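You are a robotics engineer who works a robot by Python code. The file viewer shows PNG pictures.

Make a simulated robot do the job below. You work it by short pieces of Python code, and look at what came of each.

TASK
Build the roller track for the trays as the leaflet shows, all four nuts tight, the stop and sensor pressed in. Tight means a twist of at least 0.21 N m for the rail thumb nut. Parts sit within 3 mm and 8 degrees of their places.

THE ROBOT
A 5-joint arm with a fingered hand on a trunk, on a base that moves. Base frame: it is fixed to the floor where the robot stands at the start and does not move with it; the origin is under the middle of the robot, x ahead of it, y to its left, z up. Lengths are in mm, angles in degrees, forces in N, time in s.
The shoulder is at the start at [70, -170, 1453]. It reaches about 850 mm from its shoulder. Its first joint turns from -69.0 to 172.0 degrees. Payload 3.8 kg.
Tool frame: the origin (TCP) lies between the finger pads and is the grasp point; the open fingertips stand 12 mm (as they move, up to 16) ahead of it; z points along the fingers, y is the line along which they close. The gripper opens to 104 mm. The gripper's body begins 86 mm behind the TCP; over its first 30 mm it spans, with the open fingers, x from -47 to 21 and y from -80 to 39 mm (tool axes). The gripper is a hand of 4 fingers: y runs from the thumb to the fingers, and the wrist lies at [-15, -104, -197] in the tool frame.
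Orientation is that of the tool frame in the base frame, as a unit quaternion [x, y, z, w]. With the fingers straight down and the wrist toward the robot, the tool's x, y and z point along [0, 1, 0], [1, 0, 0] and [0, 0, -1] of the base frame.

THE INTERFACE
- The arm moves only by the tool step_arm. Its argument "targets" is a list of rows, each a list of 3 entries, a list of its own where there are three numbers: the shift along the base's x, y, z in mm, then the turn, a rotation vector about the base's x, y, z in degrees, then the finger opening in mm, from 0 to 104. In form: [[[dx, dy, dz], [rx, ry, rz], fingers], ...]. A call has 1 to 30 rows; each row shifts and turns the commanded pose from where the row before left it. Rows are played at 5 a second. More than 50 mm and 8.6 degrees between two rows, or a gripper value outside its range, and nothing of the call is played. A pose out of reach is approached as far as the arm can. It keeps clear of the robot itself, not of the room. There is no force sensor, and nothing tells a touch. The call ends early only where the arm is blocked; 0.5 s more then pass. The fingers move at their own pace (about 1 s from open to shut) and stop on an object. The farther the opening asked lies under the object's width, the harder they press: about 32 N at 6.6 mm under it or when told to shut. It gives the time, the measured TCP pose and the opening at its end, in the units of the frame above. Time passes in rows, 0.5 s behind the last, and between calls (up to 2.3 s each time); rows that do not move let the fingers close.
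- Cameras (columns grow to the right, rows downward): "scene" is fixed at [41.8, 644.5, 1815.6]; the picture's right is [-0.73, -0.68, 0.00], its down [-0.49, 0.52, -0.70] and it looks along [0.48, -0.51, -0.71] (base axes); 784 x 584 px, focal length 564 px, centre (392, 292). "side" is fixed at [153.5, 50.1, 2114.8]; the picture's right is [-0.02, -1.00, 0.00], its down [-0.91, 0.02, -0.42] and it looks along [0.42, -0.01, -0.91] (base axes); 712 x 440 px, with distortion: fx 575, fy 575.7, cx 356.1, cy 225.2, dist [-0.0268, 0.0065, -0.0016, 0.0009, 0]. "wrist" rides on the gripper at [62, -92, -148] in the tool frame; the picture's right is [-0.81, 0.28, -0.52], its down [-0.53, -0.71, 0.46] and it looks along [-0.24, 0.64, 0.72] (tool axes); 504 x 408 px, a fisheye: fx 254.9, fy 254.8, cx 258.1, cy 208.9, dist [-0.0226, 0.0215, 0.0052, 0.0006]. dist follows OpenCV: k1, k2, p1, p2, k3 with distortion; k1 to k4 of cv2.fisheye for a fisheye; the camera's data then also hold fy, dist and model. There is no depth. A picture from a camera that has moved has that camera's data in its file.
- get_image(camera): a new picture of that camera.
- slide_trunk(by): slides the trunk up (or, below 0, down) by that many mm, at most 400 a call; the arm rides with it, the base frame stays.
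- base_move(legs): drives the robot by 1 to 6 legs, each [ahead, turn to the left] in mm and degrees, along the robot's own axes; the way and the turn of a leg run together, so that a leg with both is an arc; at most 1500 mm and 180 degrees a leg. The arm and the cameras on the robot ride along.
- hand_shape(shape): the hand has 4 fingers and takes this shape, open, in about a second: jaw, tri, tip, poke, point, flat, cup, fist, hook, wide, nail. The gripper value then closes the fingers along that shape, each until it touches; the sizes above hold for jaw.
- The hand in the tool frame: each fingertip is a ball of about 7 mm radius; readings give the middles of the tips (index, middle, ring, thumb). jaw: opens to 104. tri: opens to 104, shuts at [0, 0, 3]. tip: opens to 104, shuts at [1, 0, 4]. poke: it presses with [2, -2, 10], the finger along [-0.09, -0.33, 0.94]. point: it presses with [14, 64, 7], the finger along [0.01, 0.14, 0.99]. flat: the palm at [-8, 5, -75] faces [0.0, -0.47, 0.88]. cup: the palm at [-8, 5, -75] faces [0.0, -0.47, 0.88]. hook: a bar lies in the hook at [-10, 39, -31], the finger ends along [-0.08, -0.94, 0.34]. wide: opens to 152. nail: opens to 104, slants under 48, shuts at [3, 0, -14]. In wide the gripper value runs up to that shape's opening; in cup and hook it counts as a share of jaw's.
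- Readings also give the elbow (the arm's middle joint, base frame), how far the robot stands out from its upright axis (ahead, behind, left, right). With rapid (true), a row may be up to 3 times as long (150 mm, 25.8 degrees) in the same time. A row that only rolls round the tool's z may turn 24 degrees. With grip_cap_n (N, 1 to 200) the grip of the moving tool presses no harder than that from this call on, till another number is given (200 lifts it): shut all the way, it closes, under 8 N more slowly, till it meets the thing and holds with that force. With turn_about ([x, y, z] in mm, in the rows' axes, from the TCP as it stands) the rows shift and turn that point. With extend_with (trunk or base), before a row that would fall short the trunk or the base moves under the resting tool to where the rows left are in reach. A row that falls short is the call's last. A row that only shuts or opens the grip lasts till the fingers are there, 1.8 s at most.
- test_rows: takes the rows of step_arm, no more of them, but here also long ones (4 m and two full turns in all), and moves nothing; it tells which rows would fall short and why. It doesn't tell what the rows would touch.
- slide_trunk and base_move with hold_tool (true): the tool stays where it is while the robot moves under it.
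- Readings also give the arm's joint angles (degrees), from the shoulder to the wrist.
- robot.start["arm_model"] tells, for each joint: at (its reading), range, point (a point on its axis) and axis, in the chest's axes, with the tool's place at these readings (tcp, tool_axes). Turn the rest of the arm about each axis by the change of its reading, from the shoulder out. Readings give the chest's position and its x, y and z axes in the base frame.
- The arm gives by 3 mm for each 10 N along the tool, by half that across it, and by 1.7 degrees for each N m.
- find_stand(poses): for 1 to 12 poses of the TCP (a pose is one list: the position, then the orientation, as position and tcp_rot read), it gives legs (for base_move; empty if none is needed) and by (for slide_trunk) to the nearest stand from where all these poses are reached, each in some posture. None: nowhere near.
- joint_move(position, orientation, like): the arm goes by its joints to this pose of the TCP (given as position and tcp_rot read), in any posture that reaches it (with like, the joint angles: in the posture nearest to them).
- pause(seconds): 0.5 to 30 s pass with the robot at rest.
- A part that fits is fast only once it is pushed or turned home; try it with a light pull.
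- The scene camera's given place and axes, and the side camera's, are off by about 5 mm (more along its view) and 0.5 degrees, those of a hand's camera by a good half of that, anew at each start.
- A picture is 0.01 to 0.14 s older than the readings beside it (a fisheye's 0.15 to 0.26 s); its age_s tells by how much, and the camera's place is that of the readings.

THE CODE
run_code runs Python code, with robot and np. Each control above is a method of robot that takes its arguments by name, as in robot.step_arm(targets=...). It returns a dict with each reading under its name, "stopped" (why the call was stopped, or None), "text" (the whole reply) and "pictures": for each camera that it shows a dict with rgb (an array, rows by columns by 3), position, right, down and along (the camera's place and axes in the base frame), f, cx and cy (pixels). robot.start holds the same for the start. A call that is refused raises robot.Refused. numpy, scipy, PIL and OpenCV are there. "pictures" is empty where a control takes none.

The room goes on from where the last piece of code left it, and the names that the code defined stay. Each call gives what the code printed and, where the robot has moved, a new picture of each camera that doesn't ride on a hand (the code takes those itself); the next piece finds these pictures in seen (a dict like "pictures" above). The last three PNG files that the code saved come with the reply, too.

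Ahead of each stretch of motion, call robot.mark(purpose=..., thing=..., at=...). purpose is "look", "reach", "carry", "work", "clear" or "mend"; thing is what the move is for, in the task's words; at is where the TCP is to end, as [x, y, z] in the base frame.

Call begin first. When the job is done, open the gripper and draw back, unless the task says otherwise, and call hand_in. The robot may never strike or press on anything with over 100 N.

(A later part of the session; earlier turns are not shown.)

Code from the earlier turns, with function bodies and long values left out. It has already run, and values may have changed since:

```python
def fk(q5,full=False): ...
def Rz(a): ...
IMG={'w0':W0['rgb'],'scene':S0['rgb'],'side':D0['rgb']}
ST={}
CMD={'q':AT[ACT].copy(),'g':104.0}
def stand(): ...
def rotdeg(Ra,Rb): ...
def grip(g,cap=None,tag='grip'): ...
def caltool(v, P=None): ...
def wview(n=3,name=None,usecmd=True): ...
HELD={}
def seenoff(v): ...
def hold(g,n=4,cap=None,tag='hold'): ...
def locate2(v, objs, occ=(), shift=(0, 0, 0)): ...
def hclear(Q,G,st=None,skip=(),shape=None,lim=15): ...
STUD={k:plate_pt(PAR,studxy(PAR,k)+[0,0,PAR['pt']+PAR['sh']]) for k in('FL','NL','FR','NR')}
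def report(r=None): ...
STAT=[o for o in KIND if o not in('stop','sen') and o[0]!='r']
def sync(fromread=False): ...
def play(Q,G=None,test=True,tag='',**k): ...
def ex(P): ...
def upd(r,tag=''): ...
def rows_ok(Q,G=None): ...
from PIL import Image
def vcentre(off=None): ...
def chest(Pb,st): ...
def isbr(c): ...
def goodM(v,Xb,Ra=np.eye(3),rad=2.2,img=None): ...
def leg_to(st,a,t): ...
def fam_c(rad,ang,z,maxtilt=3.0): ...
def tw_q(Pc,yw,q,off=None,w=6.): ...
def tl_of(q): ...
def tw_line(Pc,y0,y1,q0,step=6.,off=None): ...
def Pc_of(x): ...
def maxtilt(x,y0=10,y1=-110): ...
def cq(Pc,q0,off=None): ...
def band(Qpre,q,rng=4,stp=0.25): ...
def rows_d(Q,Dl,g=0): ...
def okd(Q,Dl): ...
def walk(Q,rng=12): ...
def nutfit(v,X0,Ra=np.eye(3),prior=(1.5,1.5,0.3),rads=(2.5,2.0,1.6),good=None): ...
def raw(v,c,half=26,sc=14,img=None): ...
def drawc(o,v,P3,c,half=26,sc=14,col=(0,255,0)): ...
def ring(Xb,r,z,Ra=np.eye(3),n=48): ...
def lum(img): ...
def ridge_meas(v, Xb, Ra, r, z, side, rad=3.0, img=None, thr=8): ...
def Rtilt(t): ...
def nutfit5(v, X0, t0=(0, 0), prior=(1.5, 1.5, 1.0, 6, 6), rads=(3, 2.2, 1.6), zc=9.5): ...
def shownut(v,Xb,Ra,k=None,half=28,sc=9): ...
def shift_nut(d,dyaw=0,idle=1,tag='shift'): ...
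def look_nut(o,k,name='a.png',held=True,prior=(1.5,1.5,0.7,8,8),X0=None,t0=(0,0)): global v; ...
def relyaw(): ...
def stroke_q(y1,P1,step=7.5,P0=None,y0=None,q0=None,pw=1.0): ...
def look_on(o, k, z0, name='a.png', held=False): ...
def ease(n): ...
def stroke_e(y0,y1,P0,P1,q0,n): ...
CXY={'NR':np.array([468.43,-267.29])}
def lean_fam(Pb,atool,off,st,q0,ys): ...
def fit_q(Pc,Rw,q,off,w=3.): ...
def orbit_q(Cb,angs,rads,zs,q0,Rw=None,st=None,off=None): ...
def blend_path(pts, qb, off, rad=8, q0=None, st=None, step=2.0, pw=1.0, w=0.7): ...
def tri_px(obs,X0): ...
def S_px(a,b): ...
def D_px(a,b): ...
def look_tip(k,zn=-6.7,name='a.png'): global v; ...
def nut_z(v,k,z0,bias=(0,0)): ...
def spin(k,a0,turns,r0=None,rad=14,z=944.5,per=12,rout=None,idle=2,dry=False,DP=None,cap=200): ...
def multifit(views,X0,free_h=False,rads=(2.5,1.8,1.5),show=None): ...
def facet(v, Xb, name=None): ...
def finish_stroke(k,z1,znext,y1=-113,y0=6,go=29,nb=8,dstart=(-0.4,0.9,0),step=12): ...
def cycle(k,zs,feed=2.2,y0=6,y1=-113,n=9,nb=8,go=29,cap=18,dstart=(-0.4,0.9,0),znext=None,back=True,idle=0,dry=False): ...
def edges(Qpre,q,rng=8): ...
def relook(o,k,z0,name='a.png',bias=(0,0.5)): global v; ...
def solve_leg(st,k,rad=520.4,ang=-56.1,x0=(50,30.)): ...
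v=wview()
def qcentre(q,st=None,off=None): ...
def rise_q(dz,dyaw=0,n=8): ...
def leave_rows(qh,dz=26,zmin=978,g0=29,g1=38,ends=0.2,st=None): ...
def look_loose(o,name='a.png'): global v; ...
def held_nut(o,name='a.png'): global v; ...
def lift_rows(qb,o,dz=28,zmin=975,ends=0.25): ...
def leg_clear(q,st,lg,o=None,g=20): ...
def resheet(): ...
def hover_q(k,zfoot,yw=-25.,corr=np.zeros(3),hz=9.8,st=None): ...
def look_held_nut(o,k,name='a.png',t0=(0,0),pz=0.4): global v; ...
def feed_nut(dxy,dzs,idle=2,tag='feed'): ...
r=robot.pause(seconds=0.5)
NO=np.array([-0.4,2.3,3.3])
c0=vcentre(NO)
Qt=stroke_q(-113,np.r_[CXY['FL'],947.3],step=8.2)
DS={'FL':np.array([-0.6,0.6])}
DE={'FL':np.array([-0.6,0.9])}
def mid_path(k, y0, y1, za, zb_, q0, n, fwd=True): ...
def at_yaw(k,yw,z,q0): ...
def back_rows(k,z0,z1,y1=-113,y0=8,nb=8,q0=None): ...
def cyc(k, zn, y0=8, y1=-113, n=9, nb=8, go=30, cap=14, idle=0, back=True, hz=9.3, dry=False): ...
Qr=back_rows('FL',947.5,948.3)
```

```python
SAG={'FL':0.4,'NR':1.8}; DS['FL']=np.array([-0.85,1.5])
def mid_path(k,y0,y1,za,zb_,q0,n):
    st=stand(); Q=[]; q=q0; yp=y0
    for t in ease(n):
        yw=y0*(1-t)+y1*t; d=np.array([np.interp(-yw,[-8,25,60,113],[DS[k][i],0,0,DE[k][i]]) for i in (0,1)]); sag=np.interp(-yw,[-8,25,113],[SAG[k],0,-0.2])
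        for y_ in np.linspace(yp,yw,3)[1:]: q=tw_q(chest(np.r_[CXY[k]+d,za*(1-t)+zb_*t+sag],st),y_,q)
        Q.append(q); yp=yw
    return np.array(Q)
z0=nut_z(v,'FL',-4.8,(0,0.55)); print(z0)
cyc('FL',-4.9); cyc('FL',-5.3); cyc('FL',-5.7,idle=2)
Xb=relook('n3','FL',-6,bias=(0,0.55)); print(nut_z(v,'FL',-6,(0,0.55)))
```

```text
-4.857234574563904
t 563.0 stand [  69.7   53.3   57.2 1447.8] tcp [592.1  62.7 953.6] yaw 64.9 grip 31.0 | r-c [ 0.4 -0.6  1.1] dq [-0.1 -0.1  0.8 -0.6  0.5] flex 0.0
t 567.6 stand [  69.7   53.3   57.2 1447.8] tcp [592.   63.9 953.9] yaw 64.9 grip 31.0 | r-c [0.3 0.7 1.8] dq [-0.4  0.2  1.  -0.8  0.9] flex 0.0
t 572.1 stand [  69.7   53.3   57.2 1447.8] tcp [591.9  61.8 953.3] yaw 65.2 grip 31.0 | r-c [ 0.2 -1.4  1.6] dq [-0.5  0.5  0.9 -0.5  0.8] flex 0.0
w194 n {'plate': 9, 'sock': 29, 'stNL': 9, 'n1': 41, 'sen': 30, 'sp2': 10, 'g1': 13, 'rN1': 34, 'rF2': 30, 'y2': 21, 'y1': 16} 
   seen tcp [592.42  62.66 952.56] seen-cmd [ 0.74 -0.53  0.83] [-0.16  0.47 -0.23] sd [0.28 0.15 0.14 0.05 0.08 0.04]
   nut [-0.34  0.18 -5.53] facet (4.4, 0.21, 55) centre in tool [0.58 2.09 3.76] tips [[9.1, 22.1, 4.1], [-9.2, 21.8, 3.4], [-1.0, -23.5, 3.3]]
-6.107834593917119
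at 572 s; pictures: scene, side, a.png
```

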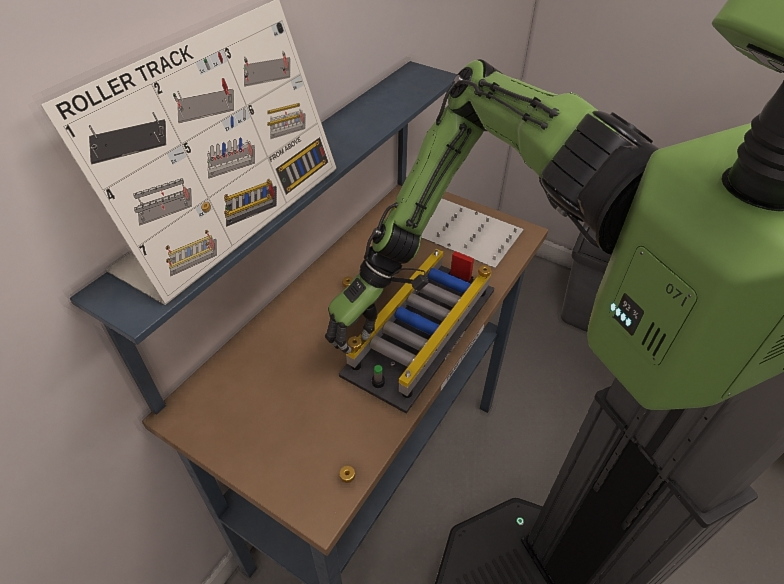

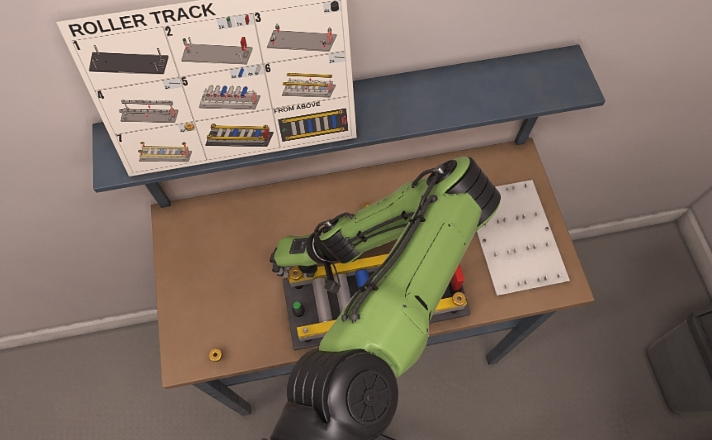

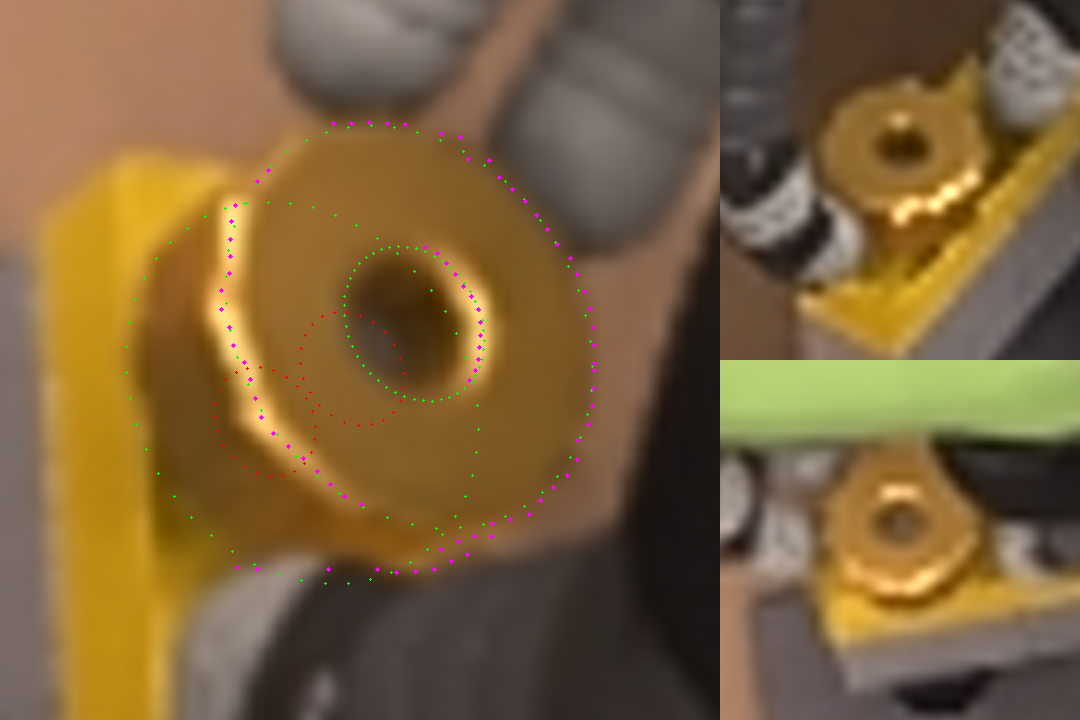

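```python
for i,z in enumerate((-6.3,-6.7,-7.1,-7.5,-7.9)): cyc('FL',z-0.3,idle=2 if i==4 else 0)
Xb=relook('n3','FL',-8,bias=(0,0.55)); print(nut_z(v,'FL',-8,(0,0.55)))
```

```text
t 576.5 stand [  69.7   53.3   57.2 1447.8] tcp [592.  62. 952.] yaw 65.1 grip 29.7 | r-c [ 0.3 -1.2  1.2] dq [-0.4  0.2  0.9 -0.7  0.5] flex -0.0
t 581.1 stand [  69.7   53.3   57.2 1447.8] tcp [593.1  61.7 952.7] yaw 65.2 grip 30.2 | r-c [ 1.5 -1.4  2.3] dq [-0.3  0.4  0.7 -0.2  0.7] flex 0.1
t 585.6 stand [  69.7   53.3   57.2 1447.8] tcp [592.2  62.  950.8] yaw 65.2 grip 29.6 | r-c [ 0.5 -1.1  0.8] dq [-0.2  0.1  0.7 -0.2  0.7] flex 0.0
t 590.3 stand [  69.8   53.4   57.2 1447.8] tcp [592.8  62.9 951.8] yaw 65.1 grip 29.5 | r-c [ 1.2 -0.2  2.2] dq [-0.3  0.3  0.8 -0.4  0.7] flex -0.3
t 594.7 stand [  69.8   53.4   57.2 1447.8] tcp [593.2  63.  950.4] yaw 65.2 grip 27.7 | r-c [ 1.5 -0.2  1.2] dq [-0.2  0.2  0.6 -0.1  0.6] flex 0.1
w195 n {'plate': 8, 'sock': 29, 'stNL': 7, 'n1': 42, 'sen': 31, 'sp2': 11, 'g1': 13, 'rN1': 37, 'rF2': 23, 'y2': 21, 'y1': 16} 
   seen tcp [593.35  62.98 950.43] seen-cmd [ 1.71 -0.17  1.24] [ 0.08  0.52 -0.47] sd [0.27 0.15 0.13 0.04 0.07 0.04]
   nut [-0.3   0.36 -7.57] facet (9.2, 0.2, 55) centre in tool [1.34 1.51 3.69] tips [[9.0, 23.1, 4.1], [-9.4, 22.6, 4.1], [-0.2, -22.2, 3.7]]
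-8.006118277973655
at 595 s; pictures: scene, side, a.png
```

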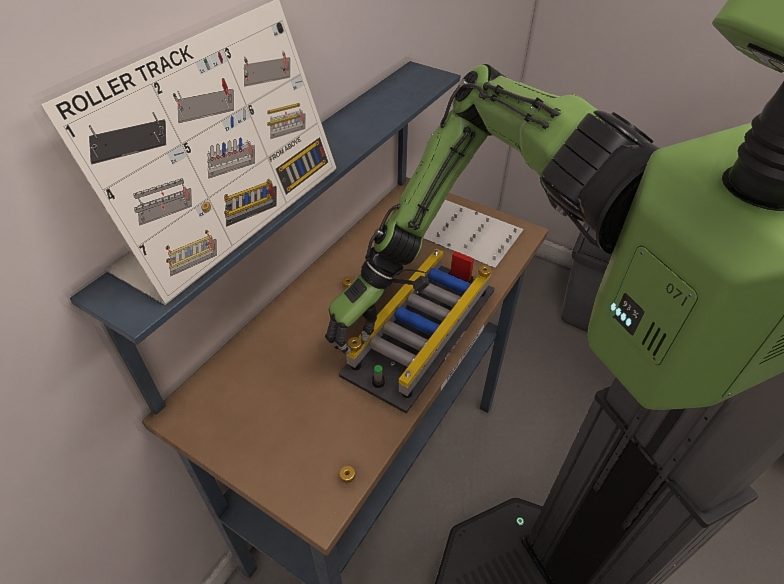

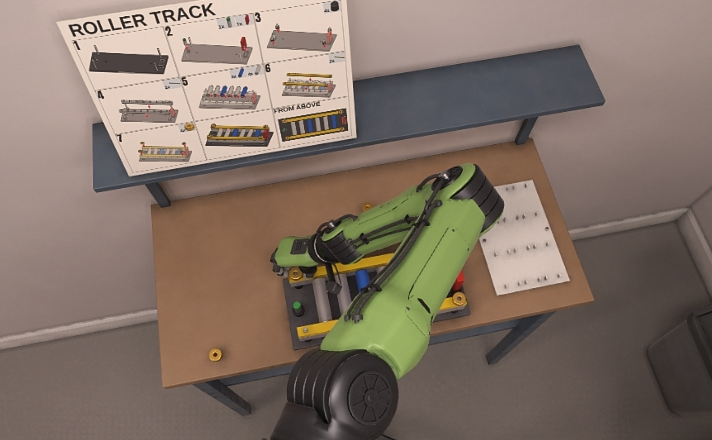

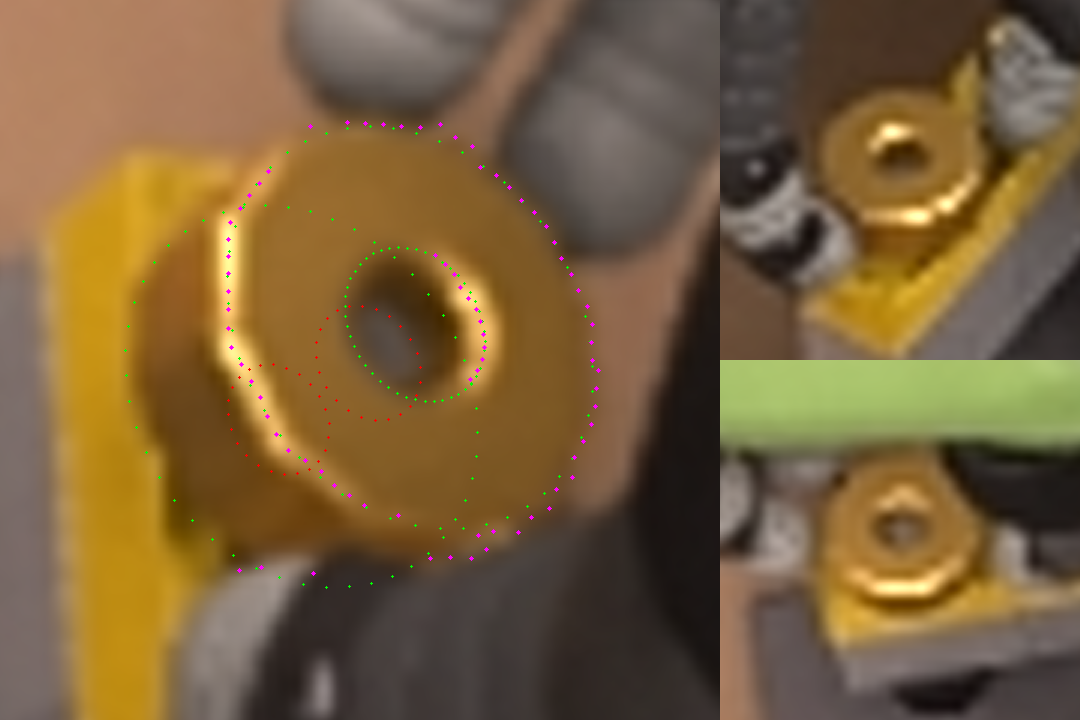

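```python
c_old=vcentre(NO); sync(); c_new=vcentre(NO); d=(c_new-c_old)[:2]; print(d)
CXY['FL']=CXY['FL']+d*0; DS['FL']=DS['FL']+d+np.array([-1.6,0]); print(DS['FL'])
cyc('FL',-8.9,back=False,idle=2)
Xb=relook('n3','FL',-8.6,bias=(0.3,0))
```

```text
sync [ 1.4 -0.6  1.6] off sheet [-0.  -1.5  1.6]
[ 1.29 -0.82]
[-1.16  0.68]
t 597.6 stand [  69.7   53.5   57.2 1447.8] tcp [591.   65.8 948.9] yaw -56.1 grip 18.7 | r-c [-1.3 -0.9  1.5] dq [-0.4 -0.5  0.6  0.1  0.8] flex 0.3
w196 n {'plate': 18, 'sock': 28, 'stNL': 9, 'n2': 44, 'sen': 32, 'sp1': 15, 'sp2': 6, 'g1': 12, 'g2': 20, 'rN1': 17, 'rF2': 12, 'y2': 8, 'y1': 40} 
   seen tcp [593.01  67.07 947.21] seen-cmd [ 0.71  0.42 -0.22] [ 0.59 -0.05 -0.17] sd [0.31 0.22 0.14 0.04 0.06 0.05]
   nut [ 0.72  0.04 -9.47] facet (16.3, 0.21, 30) centre in tool [-0.69  2.47  2.32] tips [[8.9, 16.9, 4.6], [-8.8, 17.2, 3.7], [-0.9, -18.0, 2.8]]
at 598 s; pictures: scene, side, a.png
```

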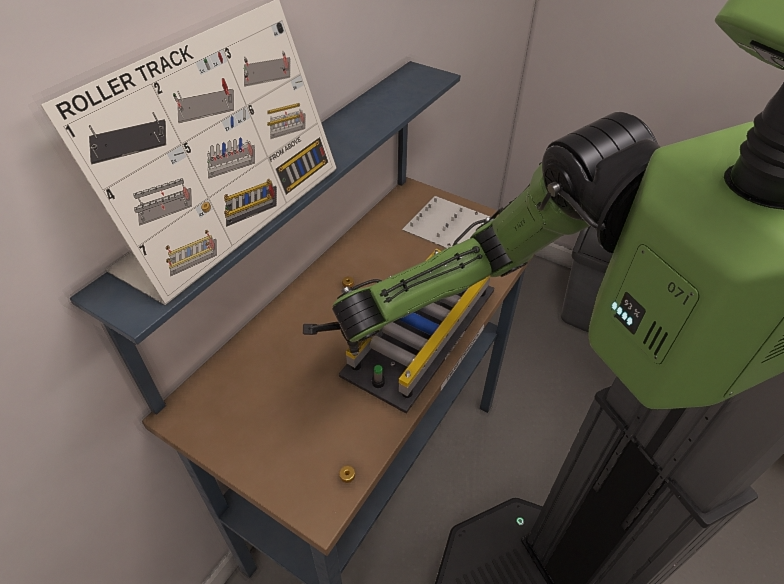

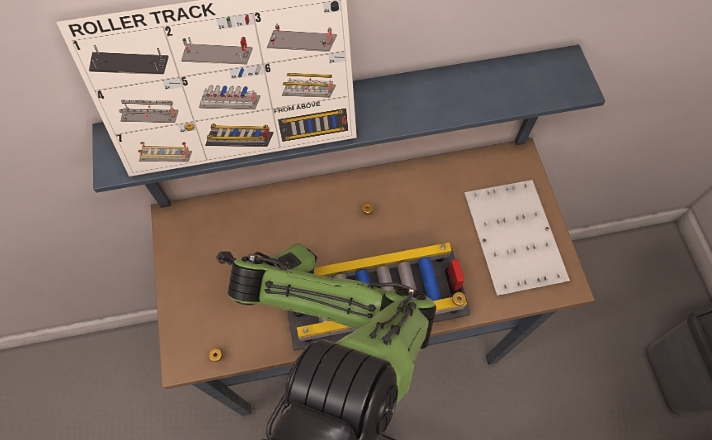

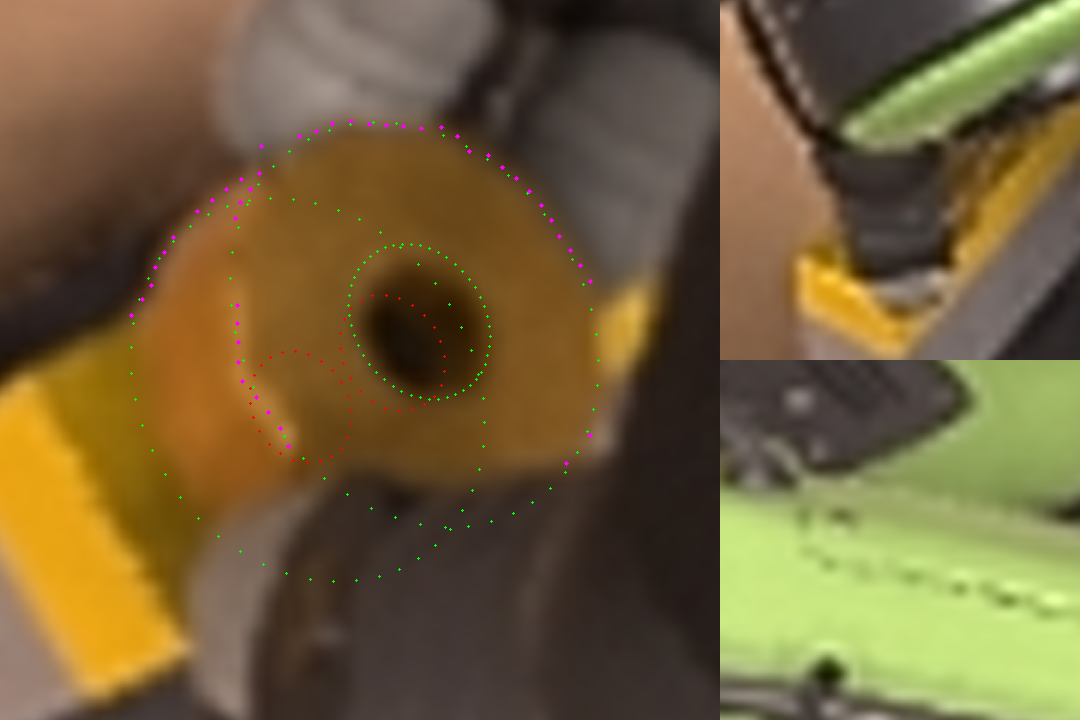

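```python
def restroke(k,zn,y0=8,y1=-113,n=9,nb=8,go=30,cap=14,idle=0,hz=9.3):
    # from a stroke's end: open, swing back, pinch, turn; ends pinched
    z=STUD[k][2]+zn+hz; Qr=back_rows(k,z-0.5,z,relyaw()+0.3,y0,nb); qa0=at_yaw(k,y0+0.3,z-0.3,Qr[-1]); qa=at_yaw(k,y0,z-0.3,qa0); Qt=mid_path(k,y0,y1,z-0.3,z-0.9,qa,n)
    Q=np.vstack([Qr,qa0,qa,Qt]+[Qt[-1]]*idle); G=np.r_[np.full(len(Qr),float(go)),np.zeros(2+n+idle)]
    play(Q,G,tag='stroke',rapid=True,grip_cap_n=cap); print('   tips',[ST['fingertips'][i] for i in (0,1,3)]); return ST['fingertips'][3][0]
restroke('FL',-9.0,idle=2)
Xb=relook('n3','FL',-9.8,bias=(0.7,0))
```

```text
t 602.2 stand [  69.7   53.5   57.2 1447.8] tcp [590.9  65.  949.7] yaw -56.1 grip 19.0 | r-c [-1.4 -1.6  2.4] dq [-0.4 -0.4  1.  -0.4  0.8] flex 0.7
   tips [[9.7, 17.4, 4.6], [-9.9, 16.5, 3.0], [-2.8, -16.9, 2.8]]
w197 n {'plate': 18, 'sock': 28, 'stNL': 8, 'n2': 44, 'sen': 32, 'sp1': 15, 'sp2': 6, 'g1': 11, 'g2': 20, 'rN1': 17, 'rF2': 12, 'y2': 11, 'y1': 40} 
   seen tcp [592.93  66.52 947.46] seen-cmd [ 0.62 -0.14  0.12] [ 0.43 -0.09  0.05] sd [0.3  0.22 0.14 0.05 0.06 0.05]
   nut [ 0.77  0.04 -9.5 ] facet (11.2, 0.11, 35) centre in tool [-0.28  2.07  2.61] tips [[9.7, 17.4, 4.6], [-9.9, 16.5, 3.0], [-2.8, -16.9, 2.8]]
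at 602 s; pictures: scene, side, a.png
```

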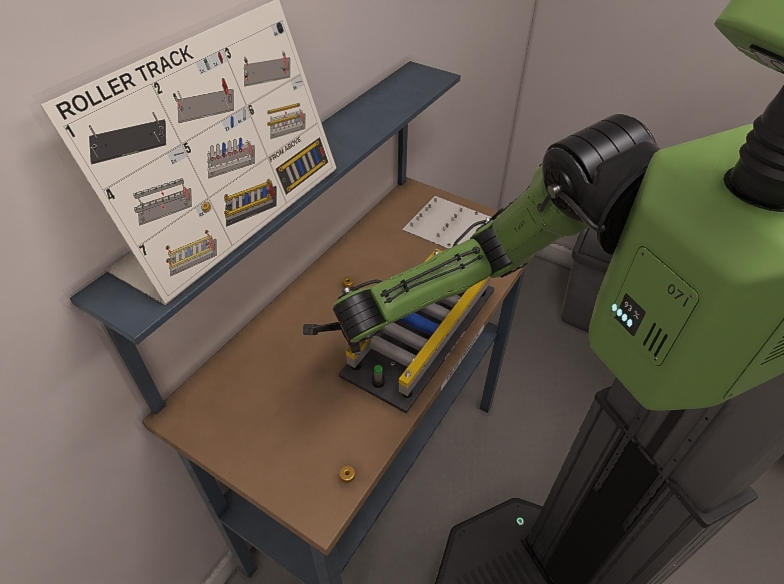

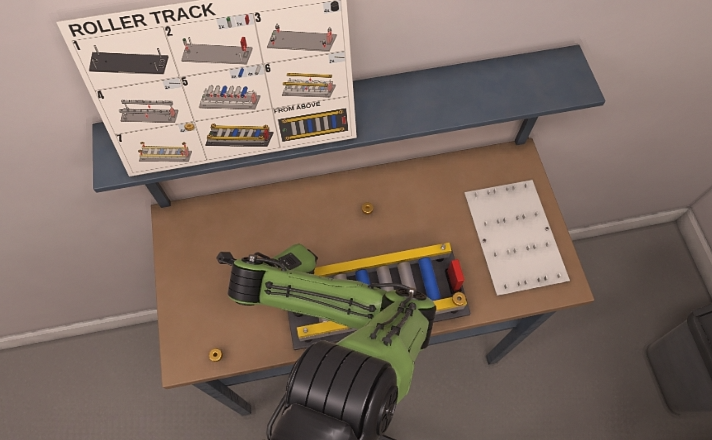

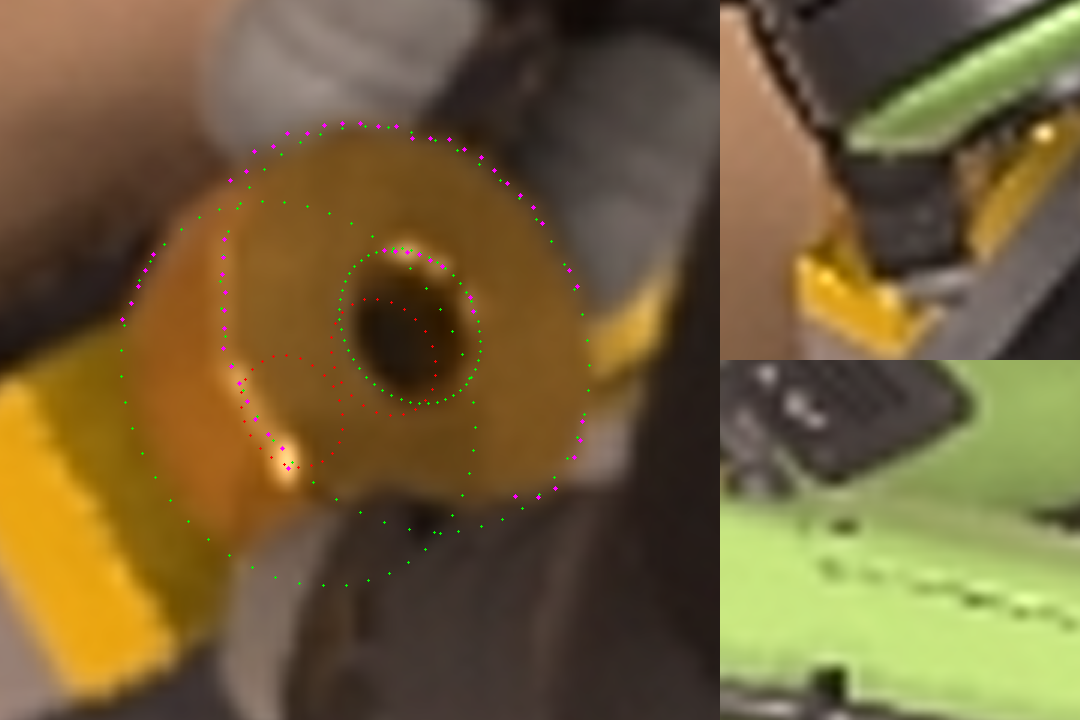

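```python
def tighten(k,zn,y0=-62,y1=-110,go=30,hz=8.2):
    z=STUD[k][2]+zn+hz; qo=at_yaw(k,relyaw()-0.3,z+0.8,CMD['q']); Qr=mid_path(k,relyaw(),y0,z+0.8,z,qo,4)
    print(hclear(Qr,go,skip=('n1','n2','n3','n4','st'+k),lim=6))
    play(np.vstack([qo,qo,Qr,Qr[-1]]),np.full(len(Qr)+3,float(go)),tag='back',rapid=True); print('   tips',[ST['fingertips'][i] for i in (0,1,3)])
    grip(0,200); hold(0,1)
    st=stand(); Q=[]; q=CMD['q']
    for yw in np.linspace(y0,y1,8)[1:]: q=at_yaw(k,yw,z,q); Q.append(q)
    play(np.array(Q+[q,q]),tag='tighten'); print('   tips',[ST['fingertips'][i] for i in (0,1,3)])
def loaded_look(o,k,z0,name='a.png',bias=(0,0)):
    global v
    v=wview(); locate2(v,STAT,occ=(o,)); dp,dR=seenoff(v); rv=rotdeg(dR,np.eye(3)); p,R=caltool(v)
    Xb,Ra,tl=nutfit5(v,np.r_[STUD[k][:2]+bias,STUD[k][2]+z0],prior=(0.4,0.4,2,0.5,0.5)); print('   nut',(Xb-STUD[k]).round(2),facet(v,Xb),'centre in tool',(R.T@(Xb+[0,0,9.5]-p)).round(2))
    Image.fromarray(shownut(v,Xb,Ra,k,30,12)).save(name); return dp,rv,p,Xb
tighten('FL',-9.0)
LD=loaded_look('n3','FL',-9.5,bias=(0.7,0))
```

```text
{'y2': 3.4}
t 604.7 stand [  69.7   53.5   57.2 1447.8] tcp [592.   63.7 948.5] yaw -5.1 grip 30.8 | r-c [ 0.4 -0.6  1.3] dq [-0.3 -0.4  0.8 -0.2  0.8] flex -0.1
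   tips [[8.0, 21.1, 4.4], [-8.8, 21.8, 4.3], [-0.1, -23.3, 3.0]]
t 605.6 stand [  69.7   53.5   57.2 1447.8] tcp [592.1  63.7 948.2] yaw -5.1 grip 20.2 | r-c [ 0.5 -0.6  1. ] dq [-0.3 -0.4  0.8 -0.2  0.7] flex -0.2
tips [[9.2, 15.3, 3.7], [-8.3, 16.6, 3.9], [-24.6, -7.0, -58.6], [0.1, -18.8, 1.8]]
t 606.3 stand [  69.7   53.5   57.2 1447.8] tcp [592.   63.2 948.3] yaw -5.3 grip 16.9 | r-c [ 0.4 -1.1  1.1] dq [-0.3 -0.3  0.8 -0.2  0.8] flex 0.0
tips [[10.6, 14.6, 4.0], [-8.5, 14.4, 2.5], [-24.6, -5.9, -64.4], [-0.6, -17.6, 3.2]]
t 608.4 stand [  69.7   53.5   57.2 1447.8] tcp [587.3  60.2 947.3] yaw -53.2 grip 13.0 | r-c [-4.9 -6.4  0.1] dq [-1.2 -0.4  1.4 -0.6  0.9] flex 1.9
   tips [[10.8, 16.8, 3.5], [-9.5, 4.6, -1.5], [-4.4, -14.0, 1.0]]
w198 n {'plate': 18, 'sock': 29, 'stNL': 7, 'n2': 39, 'sen': 33, 'sp1': 15, 'sp2': 6, 'g1': 11, 'g2': 20, 'rN1': 15, 'rF2': 12, 'y2': 7, 'y1': 39} 
   seen tcp [587.29  60.6  946.43] seen-cmd [-4.95 -5.94 -0.73] [ 0.32 -0.01 -0.42] sd [0.29 0.21 0.13 0.04 0.06 0.05]
   nut [ 0.75  0.31 -9.17] (11.5, 0.19, 40) centre in tool [7.85 0.48 1.28]
at 608 s; pictures: scene, side, a.png
```

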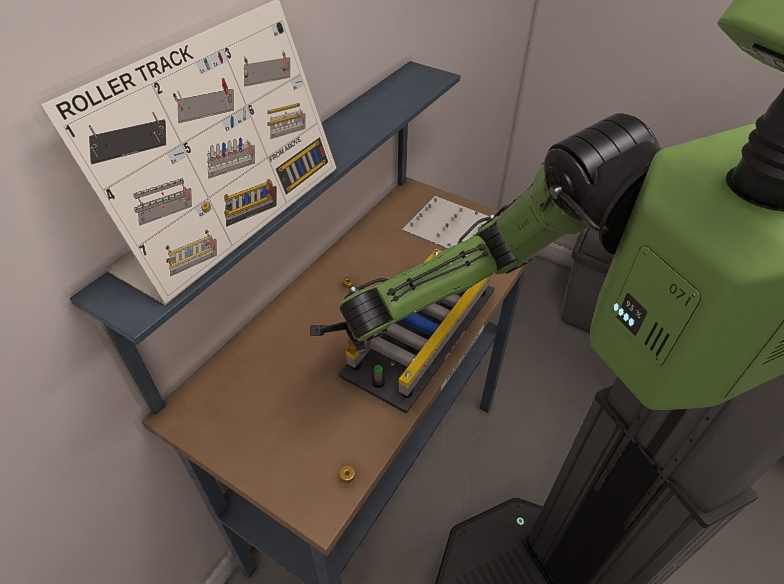

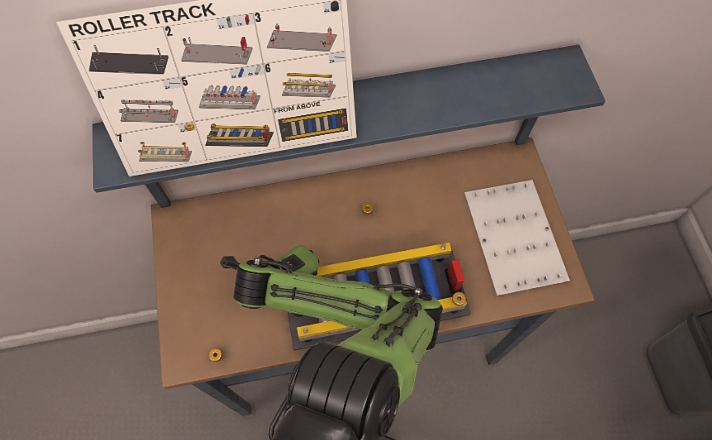

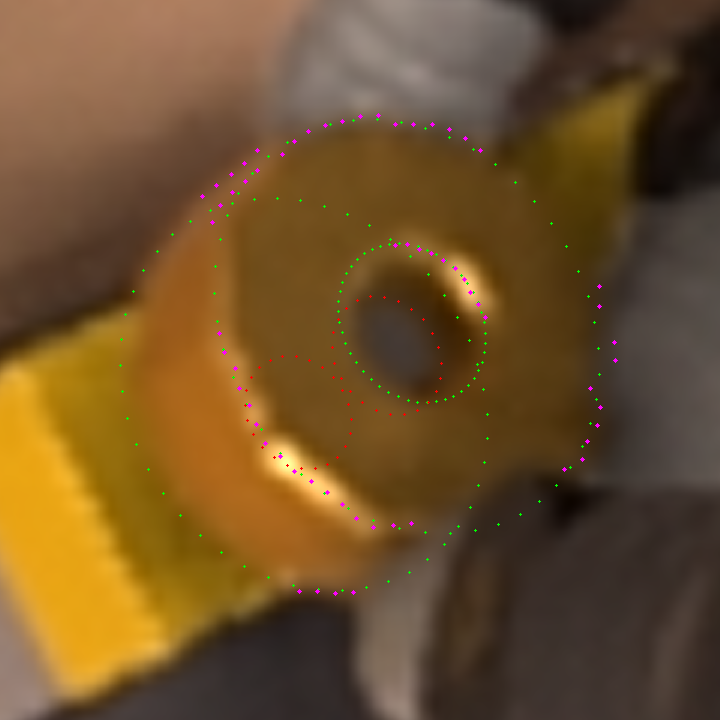

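```python
grip(32); hold(32,2)
RL=loaded_look('n3','FL',-9.5,bias=(0.7,0)); print('loaded - released',(LD[0]-RL[0]).round(2),(LD[1]-RL[1]).round(2))
```

```text
t 610.1 stand [  69.6   53.5   57.2 1447.8] tcp [592.6  64.3 946.9] yaw -53.2 grip 34.0 | r-c [ 0.3 -2.3 -0.3] dq [-0.5 -0.4  0.9 -0.1  1. ] flex -0.4
tips [[7.8, 23.5, 4.9], [-9.1, 23.7, 3.3], [-24.9, -7.7, -56.0], [-0.5, -24.3, 3.9]]
t 611.0 stand [  69.6   53.5   57.2 1447.8] tcp [592.7  65.8 946.9] yaw -53.2 grip 34.0 | r-c [ 0.4 -0.7 -0.3] dq [-0.5 -0.4  1.  -0.3  1. ] flex -0.1
tips [[7.8, 23.5, 4.9], [-9.1, 23.7, 3.3], [-24.6, -6.5, -54.9], [-0.5, -24.3, 3.9]]
w199 n {'plate': 18, 'sock': 30, 'stNL': 6, 'n2': 39, 'sen': 32, 'sp1': 16, 'sp2': 6, 'g1': 12, 'g2': 21, 'rN1': 17, 'rF2': 13, 'y2': 8, 'y1': 38} 
   seen tcp [593.09  66.67 947.22] seen-cmd [0.85 0.13 0.07] [ 0.82 -0.21 -0.37] sd [0.29 0.23 0.14 0.05 0.06 0.05]
   nut [ 0.45  0.26 -8.49] (7.7, 0.14, 41) centre in tool [-0.72  1.72  1.34]
loaded - released [-5.8  -6.07 -0.79] [-0.5   0.2  -0.05]
at 611 s; pictures: scene, side, a.png
```

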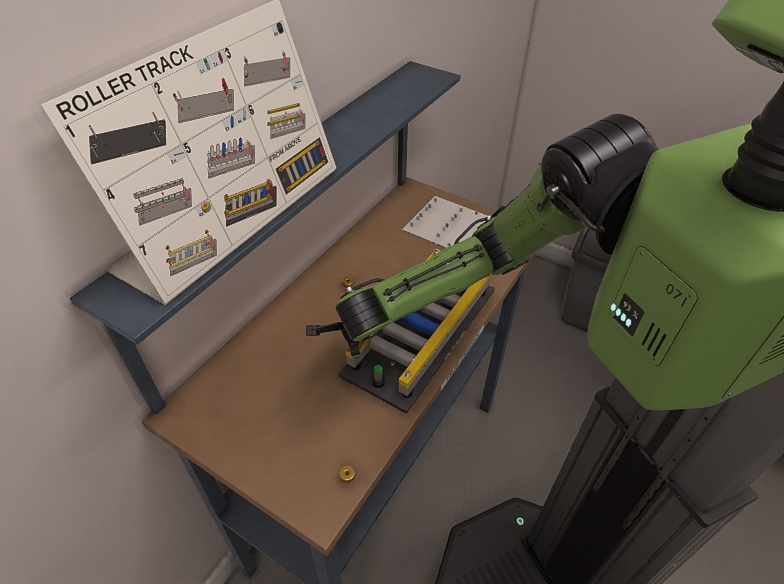

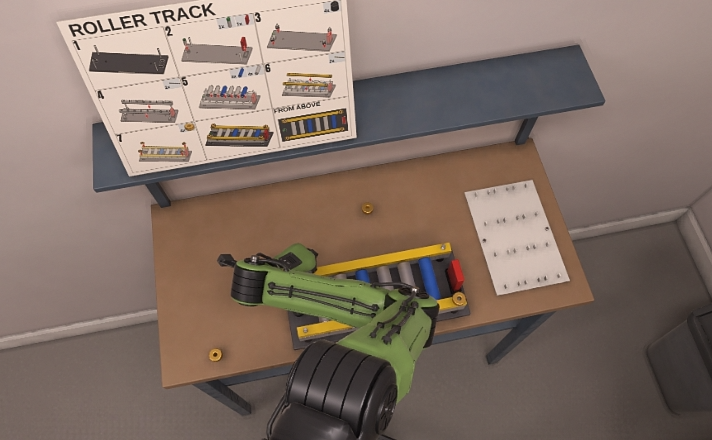

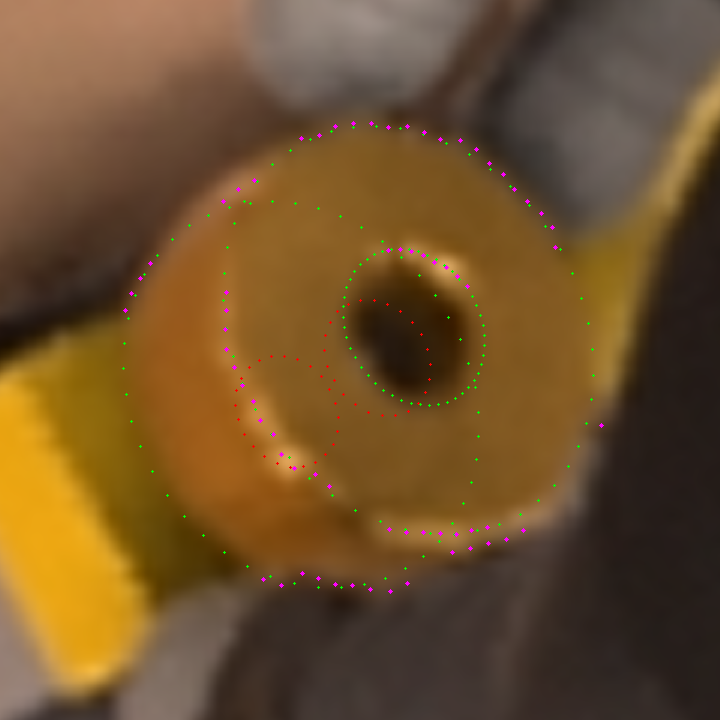

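```python
def xdir(q): return (Rz(stand()[2])@fk(q)[1][:,0])*[1,1,0]
def tighten(k,zn,y0=-88,dy=22,u=1.0,go=30,hz=9.0,nb=3,opened=False):
    z=STUD[k][2]+zn+hz; qo=at_yaw(k,relyaw()-0.3,z+0.5,CMD['q']); Qr=mid_path(k,relyaw(),y0,z+0.5,z,qo,nb)
    print(hclear(Qr,go,skip=('n1','n2','n3','n4','st'+k),lim=6)); Q=np.vstack(([] if opened else [qo,qo])+[Qr,Qr[-1]])
    play(Q,np.full(len(Q),float(go)),tag='back',rapid=True); print('   tips',[ST['fingertips'][i] for i in (0,1,3)])
    grip(0,200); hold(0,1)
    st=stand(); Q=[]; q=CMD['q']
    for t in np.arange(1,5)/4:
        q=at_yaw(k,y0-dy*t,z,q); q=tw_q(chest(qcentre(q)+xdir(q)*u*t,st),y0-dy*t,q); Q.append(q)
    play(np.array(Q+[q,q]),tag='tighten'); print('   tips',[ST['fingertips'][i] for i in (0,1,3)])
def torque(LD,RL):
    d=(LD[0]-RL[0]); dy=(LD[1]-RL[1])[2]; F=d[:2]*6.7; r=(LD[3]-LD[2])[:2]; m=(r[0]*F[1]-r[1]*F[0])/1000
    print('give',d.round(2),'yaw %.2f'%dy,'tilt',(LD[1]-RL[1])[:2].round(2),'-> torque %.2f Nm'%(dy/1.7-m))
tighten('FL',-9.0,opened=True)
LD=loaded_look('n3','FL',-9.3,bias=(0.6,0.1))
grip(30); hold(30,1)
RL=loaded_look('n3','FL',-9.3,bias=(0.6,0.1),name='b.png'); torque(LD,RL)
```

```text
{'y2': 3.6}
t 612.2 stand [  69.6   53.5   57.2 1447.8] tcp [592.9  65.3 947.8] yaw -31.4 grip 30.2 | r-c [ 1.1 -0.4 -0.2] dq [-0.2 -0.4  0.8 -0.6  0.7] flex -0.1
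   tips [[8.7, 23.2, 4.1], [-9.1, 21.8, 4.7], [-0.6, -22.4, 3.2]]
t 613.2 stand [  69.6   53.5   57.2 1447.8] tcp [591.9  64.7 948.7] yaw -31.5 grip 18.2 | r-c [ 0.  -0.9  0.7] dq [-0.2 -0.5  0.7 -0.6  0.8] flex -0.2
tips [[9.9, 14.8, 3.6], [-9.1, 15.4, 2.8], [-25.0, -7.2, -59.2], [0.4, -18.1, 1.5]]
t 613.9 stand [  69.6   53.6   57.2 1447.8] tcp [592.2  65.3 948.4] yaw -31.4 grip 16.8 | r-c [ 0.3 -0.3  0.4] dq [-0.2 -0.4  0.7 -0.5  0.7] flex -0.6
tips [[7.7, 15.6, 4.5], [-10.5, 15.8, 2.4], [-25.7, -6.4, -64.2], [-1.3, -18.0, 3.5]]
t 615.6 stand [  69.6   53.6   57.2 1447.8] tcp [591.8  65.4 949.4] yaw -53.0 grip 12.9 | r-c [-1.3 -1.8  1.4] dq [-0.8 -0.2  1.3 -0.   1.1] flex -0.5
   tips [[11.1, 12.0, 3.3], [-5.6, 17.0, 5.0], [-6.4, -17.0, 2.1]]
w200 n {'plate': 16, 'sock': 28, 'stNL': 7, 'n2': 40, 'sen': 32, 'sp1': 15, 'sp2': 6, 'g1': 11, 'g2': 20, 'rN1': 18, 'rF2': 13, 'y2': 12, 'y1': 37} 
   seen tcp [593.99  65.88 948.15] seen-cmd [ 0.96 -1.27  0.19] [ 0.86 -0.45 -0.31] sd [0.29 0.21 0.14 0.04 0.06 0.05]
   nut [ 0.4   0.08 -8.87] (7.7, 0.16, 31) centre in tool [-1.14  0.68  2.65]
t 617.1 stand [  69.6   53.6   57.2 1447.8] tcp [593.8  65.8 948.5] yaw -53.3 grip 32.0 | r-c [ 0.8 -1.4  0.5] dq [-0.5 -0.3  1.2 -0.2  1.2] flex -0.2
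tips [[9.3, 21.7, 3.7], [-8.3, 21.6, 3.6], [-25.5, -7.3, -55.7], [-0.7, -22.4, 1.5]]
t 617.3 stand [  69.6   53.6   57.2 1447.8] tcp [593.8  65.7 948.4] yaw -53.3 grip 32.3 | r-c [ 0.7 -1.5  0.4] dq [-0.5 -0.3  1.2 -0.2  1.2] flex -0.1
tips [[9.3, 21.7, 3.7], [-8.3, 21.6, 3.6], [-25.5, -7.3, -55.7], [-0.7, -22.4, 1.5]]
w201 n {'plate': 17, 'sock': 29, 'stNL': 7, 'n2': 40, 'sen': 32, 'sp1': 14, 'sp2': 6, 'g1': 12, 'g2': 20, 'rN1': 17, 'rF2': 13, 'y2': 9, 'y1': 38} 
   seen tcp [594.41  66.92 948.32] seen-cmd [ 1.37 -0.22  0.37] [ 0.97 -0.42 -0.36] sd [0.3  0.23 0.15 0.05 0.06 0.05]
   nut [ 0.25  0.35 -7.94] (9.8, 0.17, 41) centre in tool [-2.05  0.95  1.88]
give [-0.41 -1.04 -0.17] yaw 0.04 tilt [-0.11 -0.02] -> torque 0.03 Nm
at 617 s; pictures: scene, side, a.png, b.png
```

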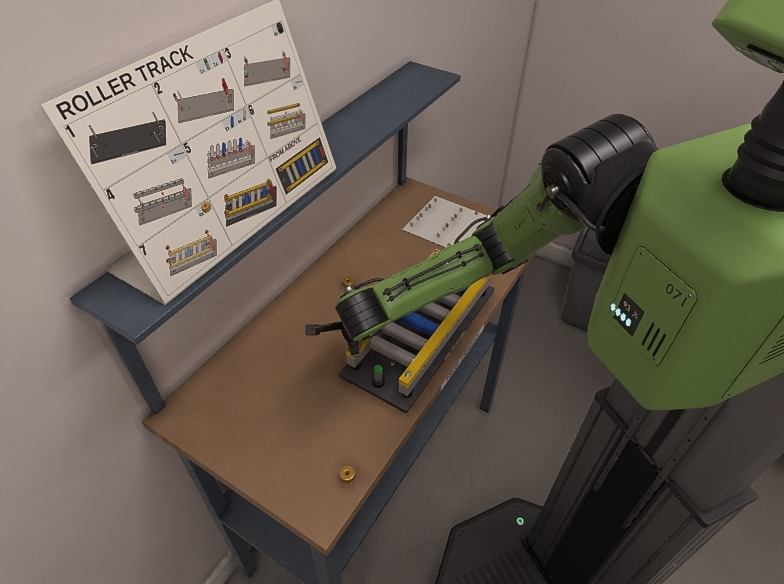

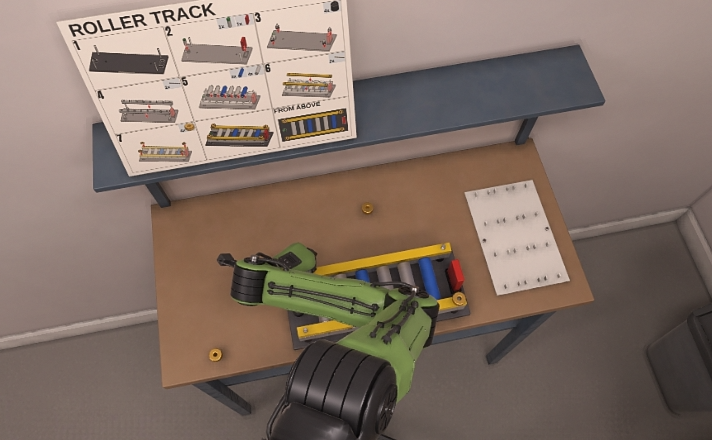

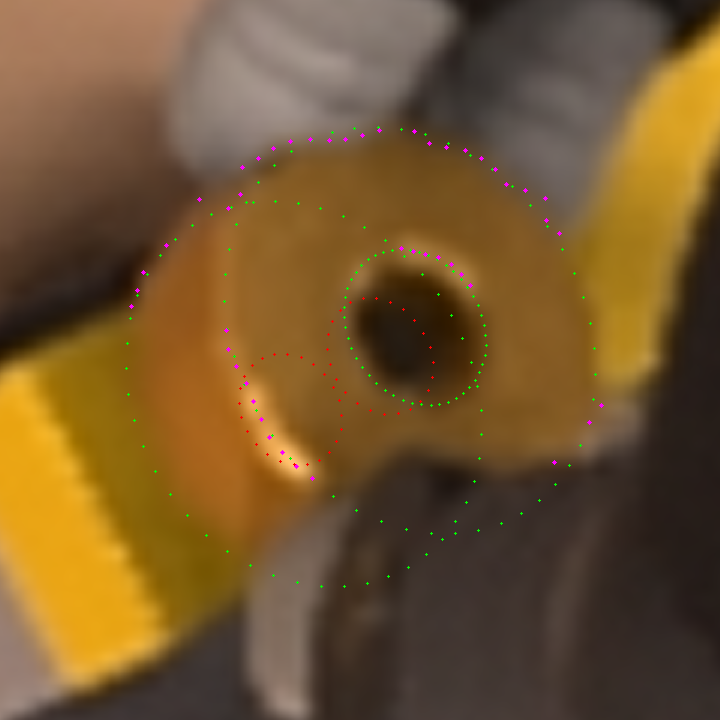

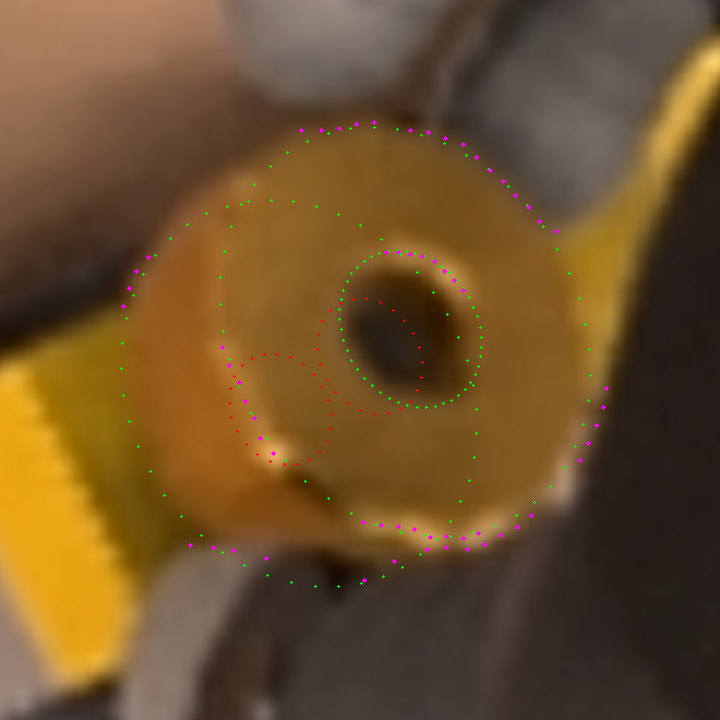

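```python
z=STUD['FL'][2]-8.7+6.8; q=at_yaw('FL',-110,z,CMD['q']); q=tw_q(chest(qcentre(q)-xdir(q)*0.8,stand()),-110,q)
play(np.array([q,q]),[30.,30.],tag='lower')
grip(0,12); hold(0,3)
A0=loaded_look('n3','FL',-9,bias=(0.5,0.1)); t0=np.array(ST['fingertips']); z0=ST['p'][2]
c0=vcentre(NO); Q=[tw_q(chest(c0+[0,0,dz],stand()),-110,q) for dz in (2,4,6)]
play(np.array(Q+[Q[-1]]),tag='light pull'); print(ST['fingertips'],np.array(ST['chest axes'])[2])
A1=loaded_look('n3','FL',-9,bias=(0.5,0.1),name='b.png'); print('give',(A1[0]-A0[0]).round(2),'hand rose',(A1[2]-A0[2]).round(2),'tips moved',(np.array(ST['fingertips'])-t0).round(1))
```

```text
t 618.3 stand [  69.6   53.6   57.2 1447.8] tcp [592.5  65.9 947. ] yaw -53.3 grip 32.3 | r-c [ 0.9 -0.1  0.9] dq [-0.5 -0.3  1.1 -0.3  1.1] flex -0.1
t 619.8 stand [  69.6   53.6   57.2 1447.8] tcp [592.9  65.6 946.8] yaw -53.3 grip 23.1 | r-c [ 1.3 -0.4  0.7] dq [-0.4 -0.3  1.  -0.2  1.1] flex -0.2
tips [[9.0, 16.9, 2.9], [-8.4, 18.0, 4.0], [-25.0, -6.8, -61.8], [0.8, -18.7, 1.6]]
t 620.7 stand [  69.6   53.6   57.2 1447.8] tcp [593.   64.8 947.2] yaw -53.3 grip 23.0 | r-c [ 1.4 -1.2  1.1] dq [-0.4 -0.3  1.  -0.2  1.1] flex -0.2
tips [[9.0, 16.9, 2.9], [-8.4, 18.0, 4.0], [-24.8, -5.0, -66.5], [0.8, -18.7, 1.6]]
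w202 n {'plate': 17, 'sock': 29, 'stNL': 8, 'n2': 41, 'sen': 31, 'sp1': 13, 'sp2': 5, 'g1': 12, 'g2': 20, 'rN1': 18, 'rF2': 13, 'y2': 9, 'y1': 37} 
   seen tcp [593.72  66.32 946.16] seen-cmd [2.11 0.27 0.11] [ 0.91 -0.35 -0.39] sd [0.3  0.22 0.14 0.04 0.06 0.05]
   nut [ 0.53  0.67 -8.21] (8.8, 0.14, 37) centre in tool [-0.68  0.77  0.02]
t 621.5 stand [  69.6   53.6   57.2 1447.8] tcp [594.   63.7 950.2] yaw -53.2 grip 20.6 | r-c [ 2.4 -2.4 -1.8] dq [-0.5 -0.5  0.6  0.3  1.1] flex -1.1
[[10.2, 16.1, 4.0], [-8.6, 16.8, 3.6], [-24.8, -5.0, -66.5], [-0.5, -19.0, 3.4]] [0. 0. 1.]
w203 n {'plate': 17, 'sock': 28, 'stNL': 7, 'n2': 40, 'sen': 32, 'sp1': 15, 'sp2': 6, 'g1': 11, 'g2': 21, 'rN1': 18, 'rF2': 13, 'y2': 10, 'y1': 37} 
   seen tcp [594.1   65.86 948.15] seen-cmd [ 2.51 -0.21 -3.9 ] [ 1.07 -0.17 -0.41] sd [0.29 0.22 0.15 0.05 0.06 0.05]
   nut [ 0.92  0.05 -8.77] (7.7, 0.22, 30) centre in tool [-0.8   0.94  2.56]
give [ 0.4  -0.48 -4.  ] hand rose [ 0.38 -0.46  1.98] tips moved [[ 1.2 -0.8  1.1]
 [-0.2 -1.2 -0.4]
 [ 0.   0.   0. ]
 [-1.3 -0.3  1.8]]
at 622 s; pictures: scene, side, a.png, b.png
```

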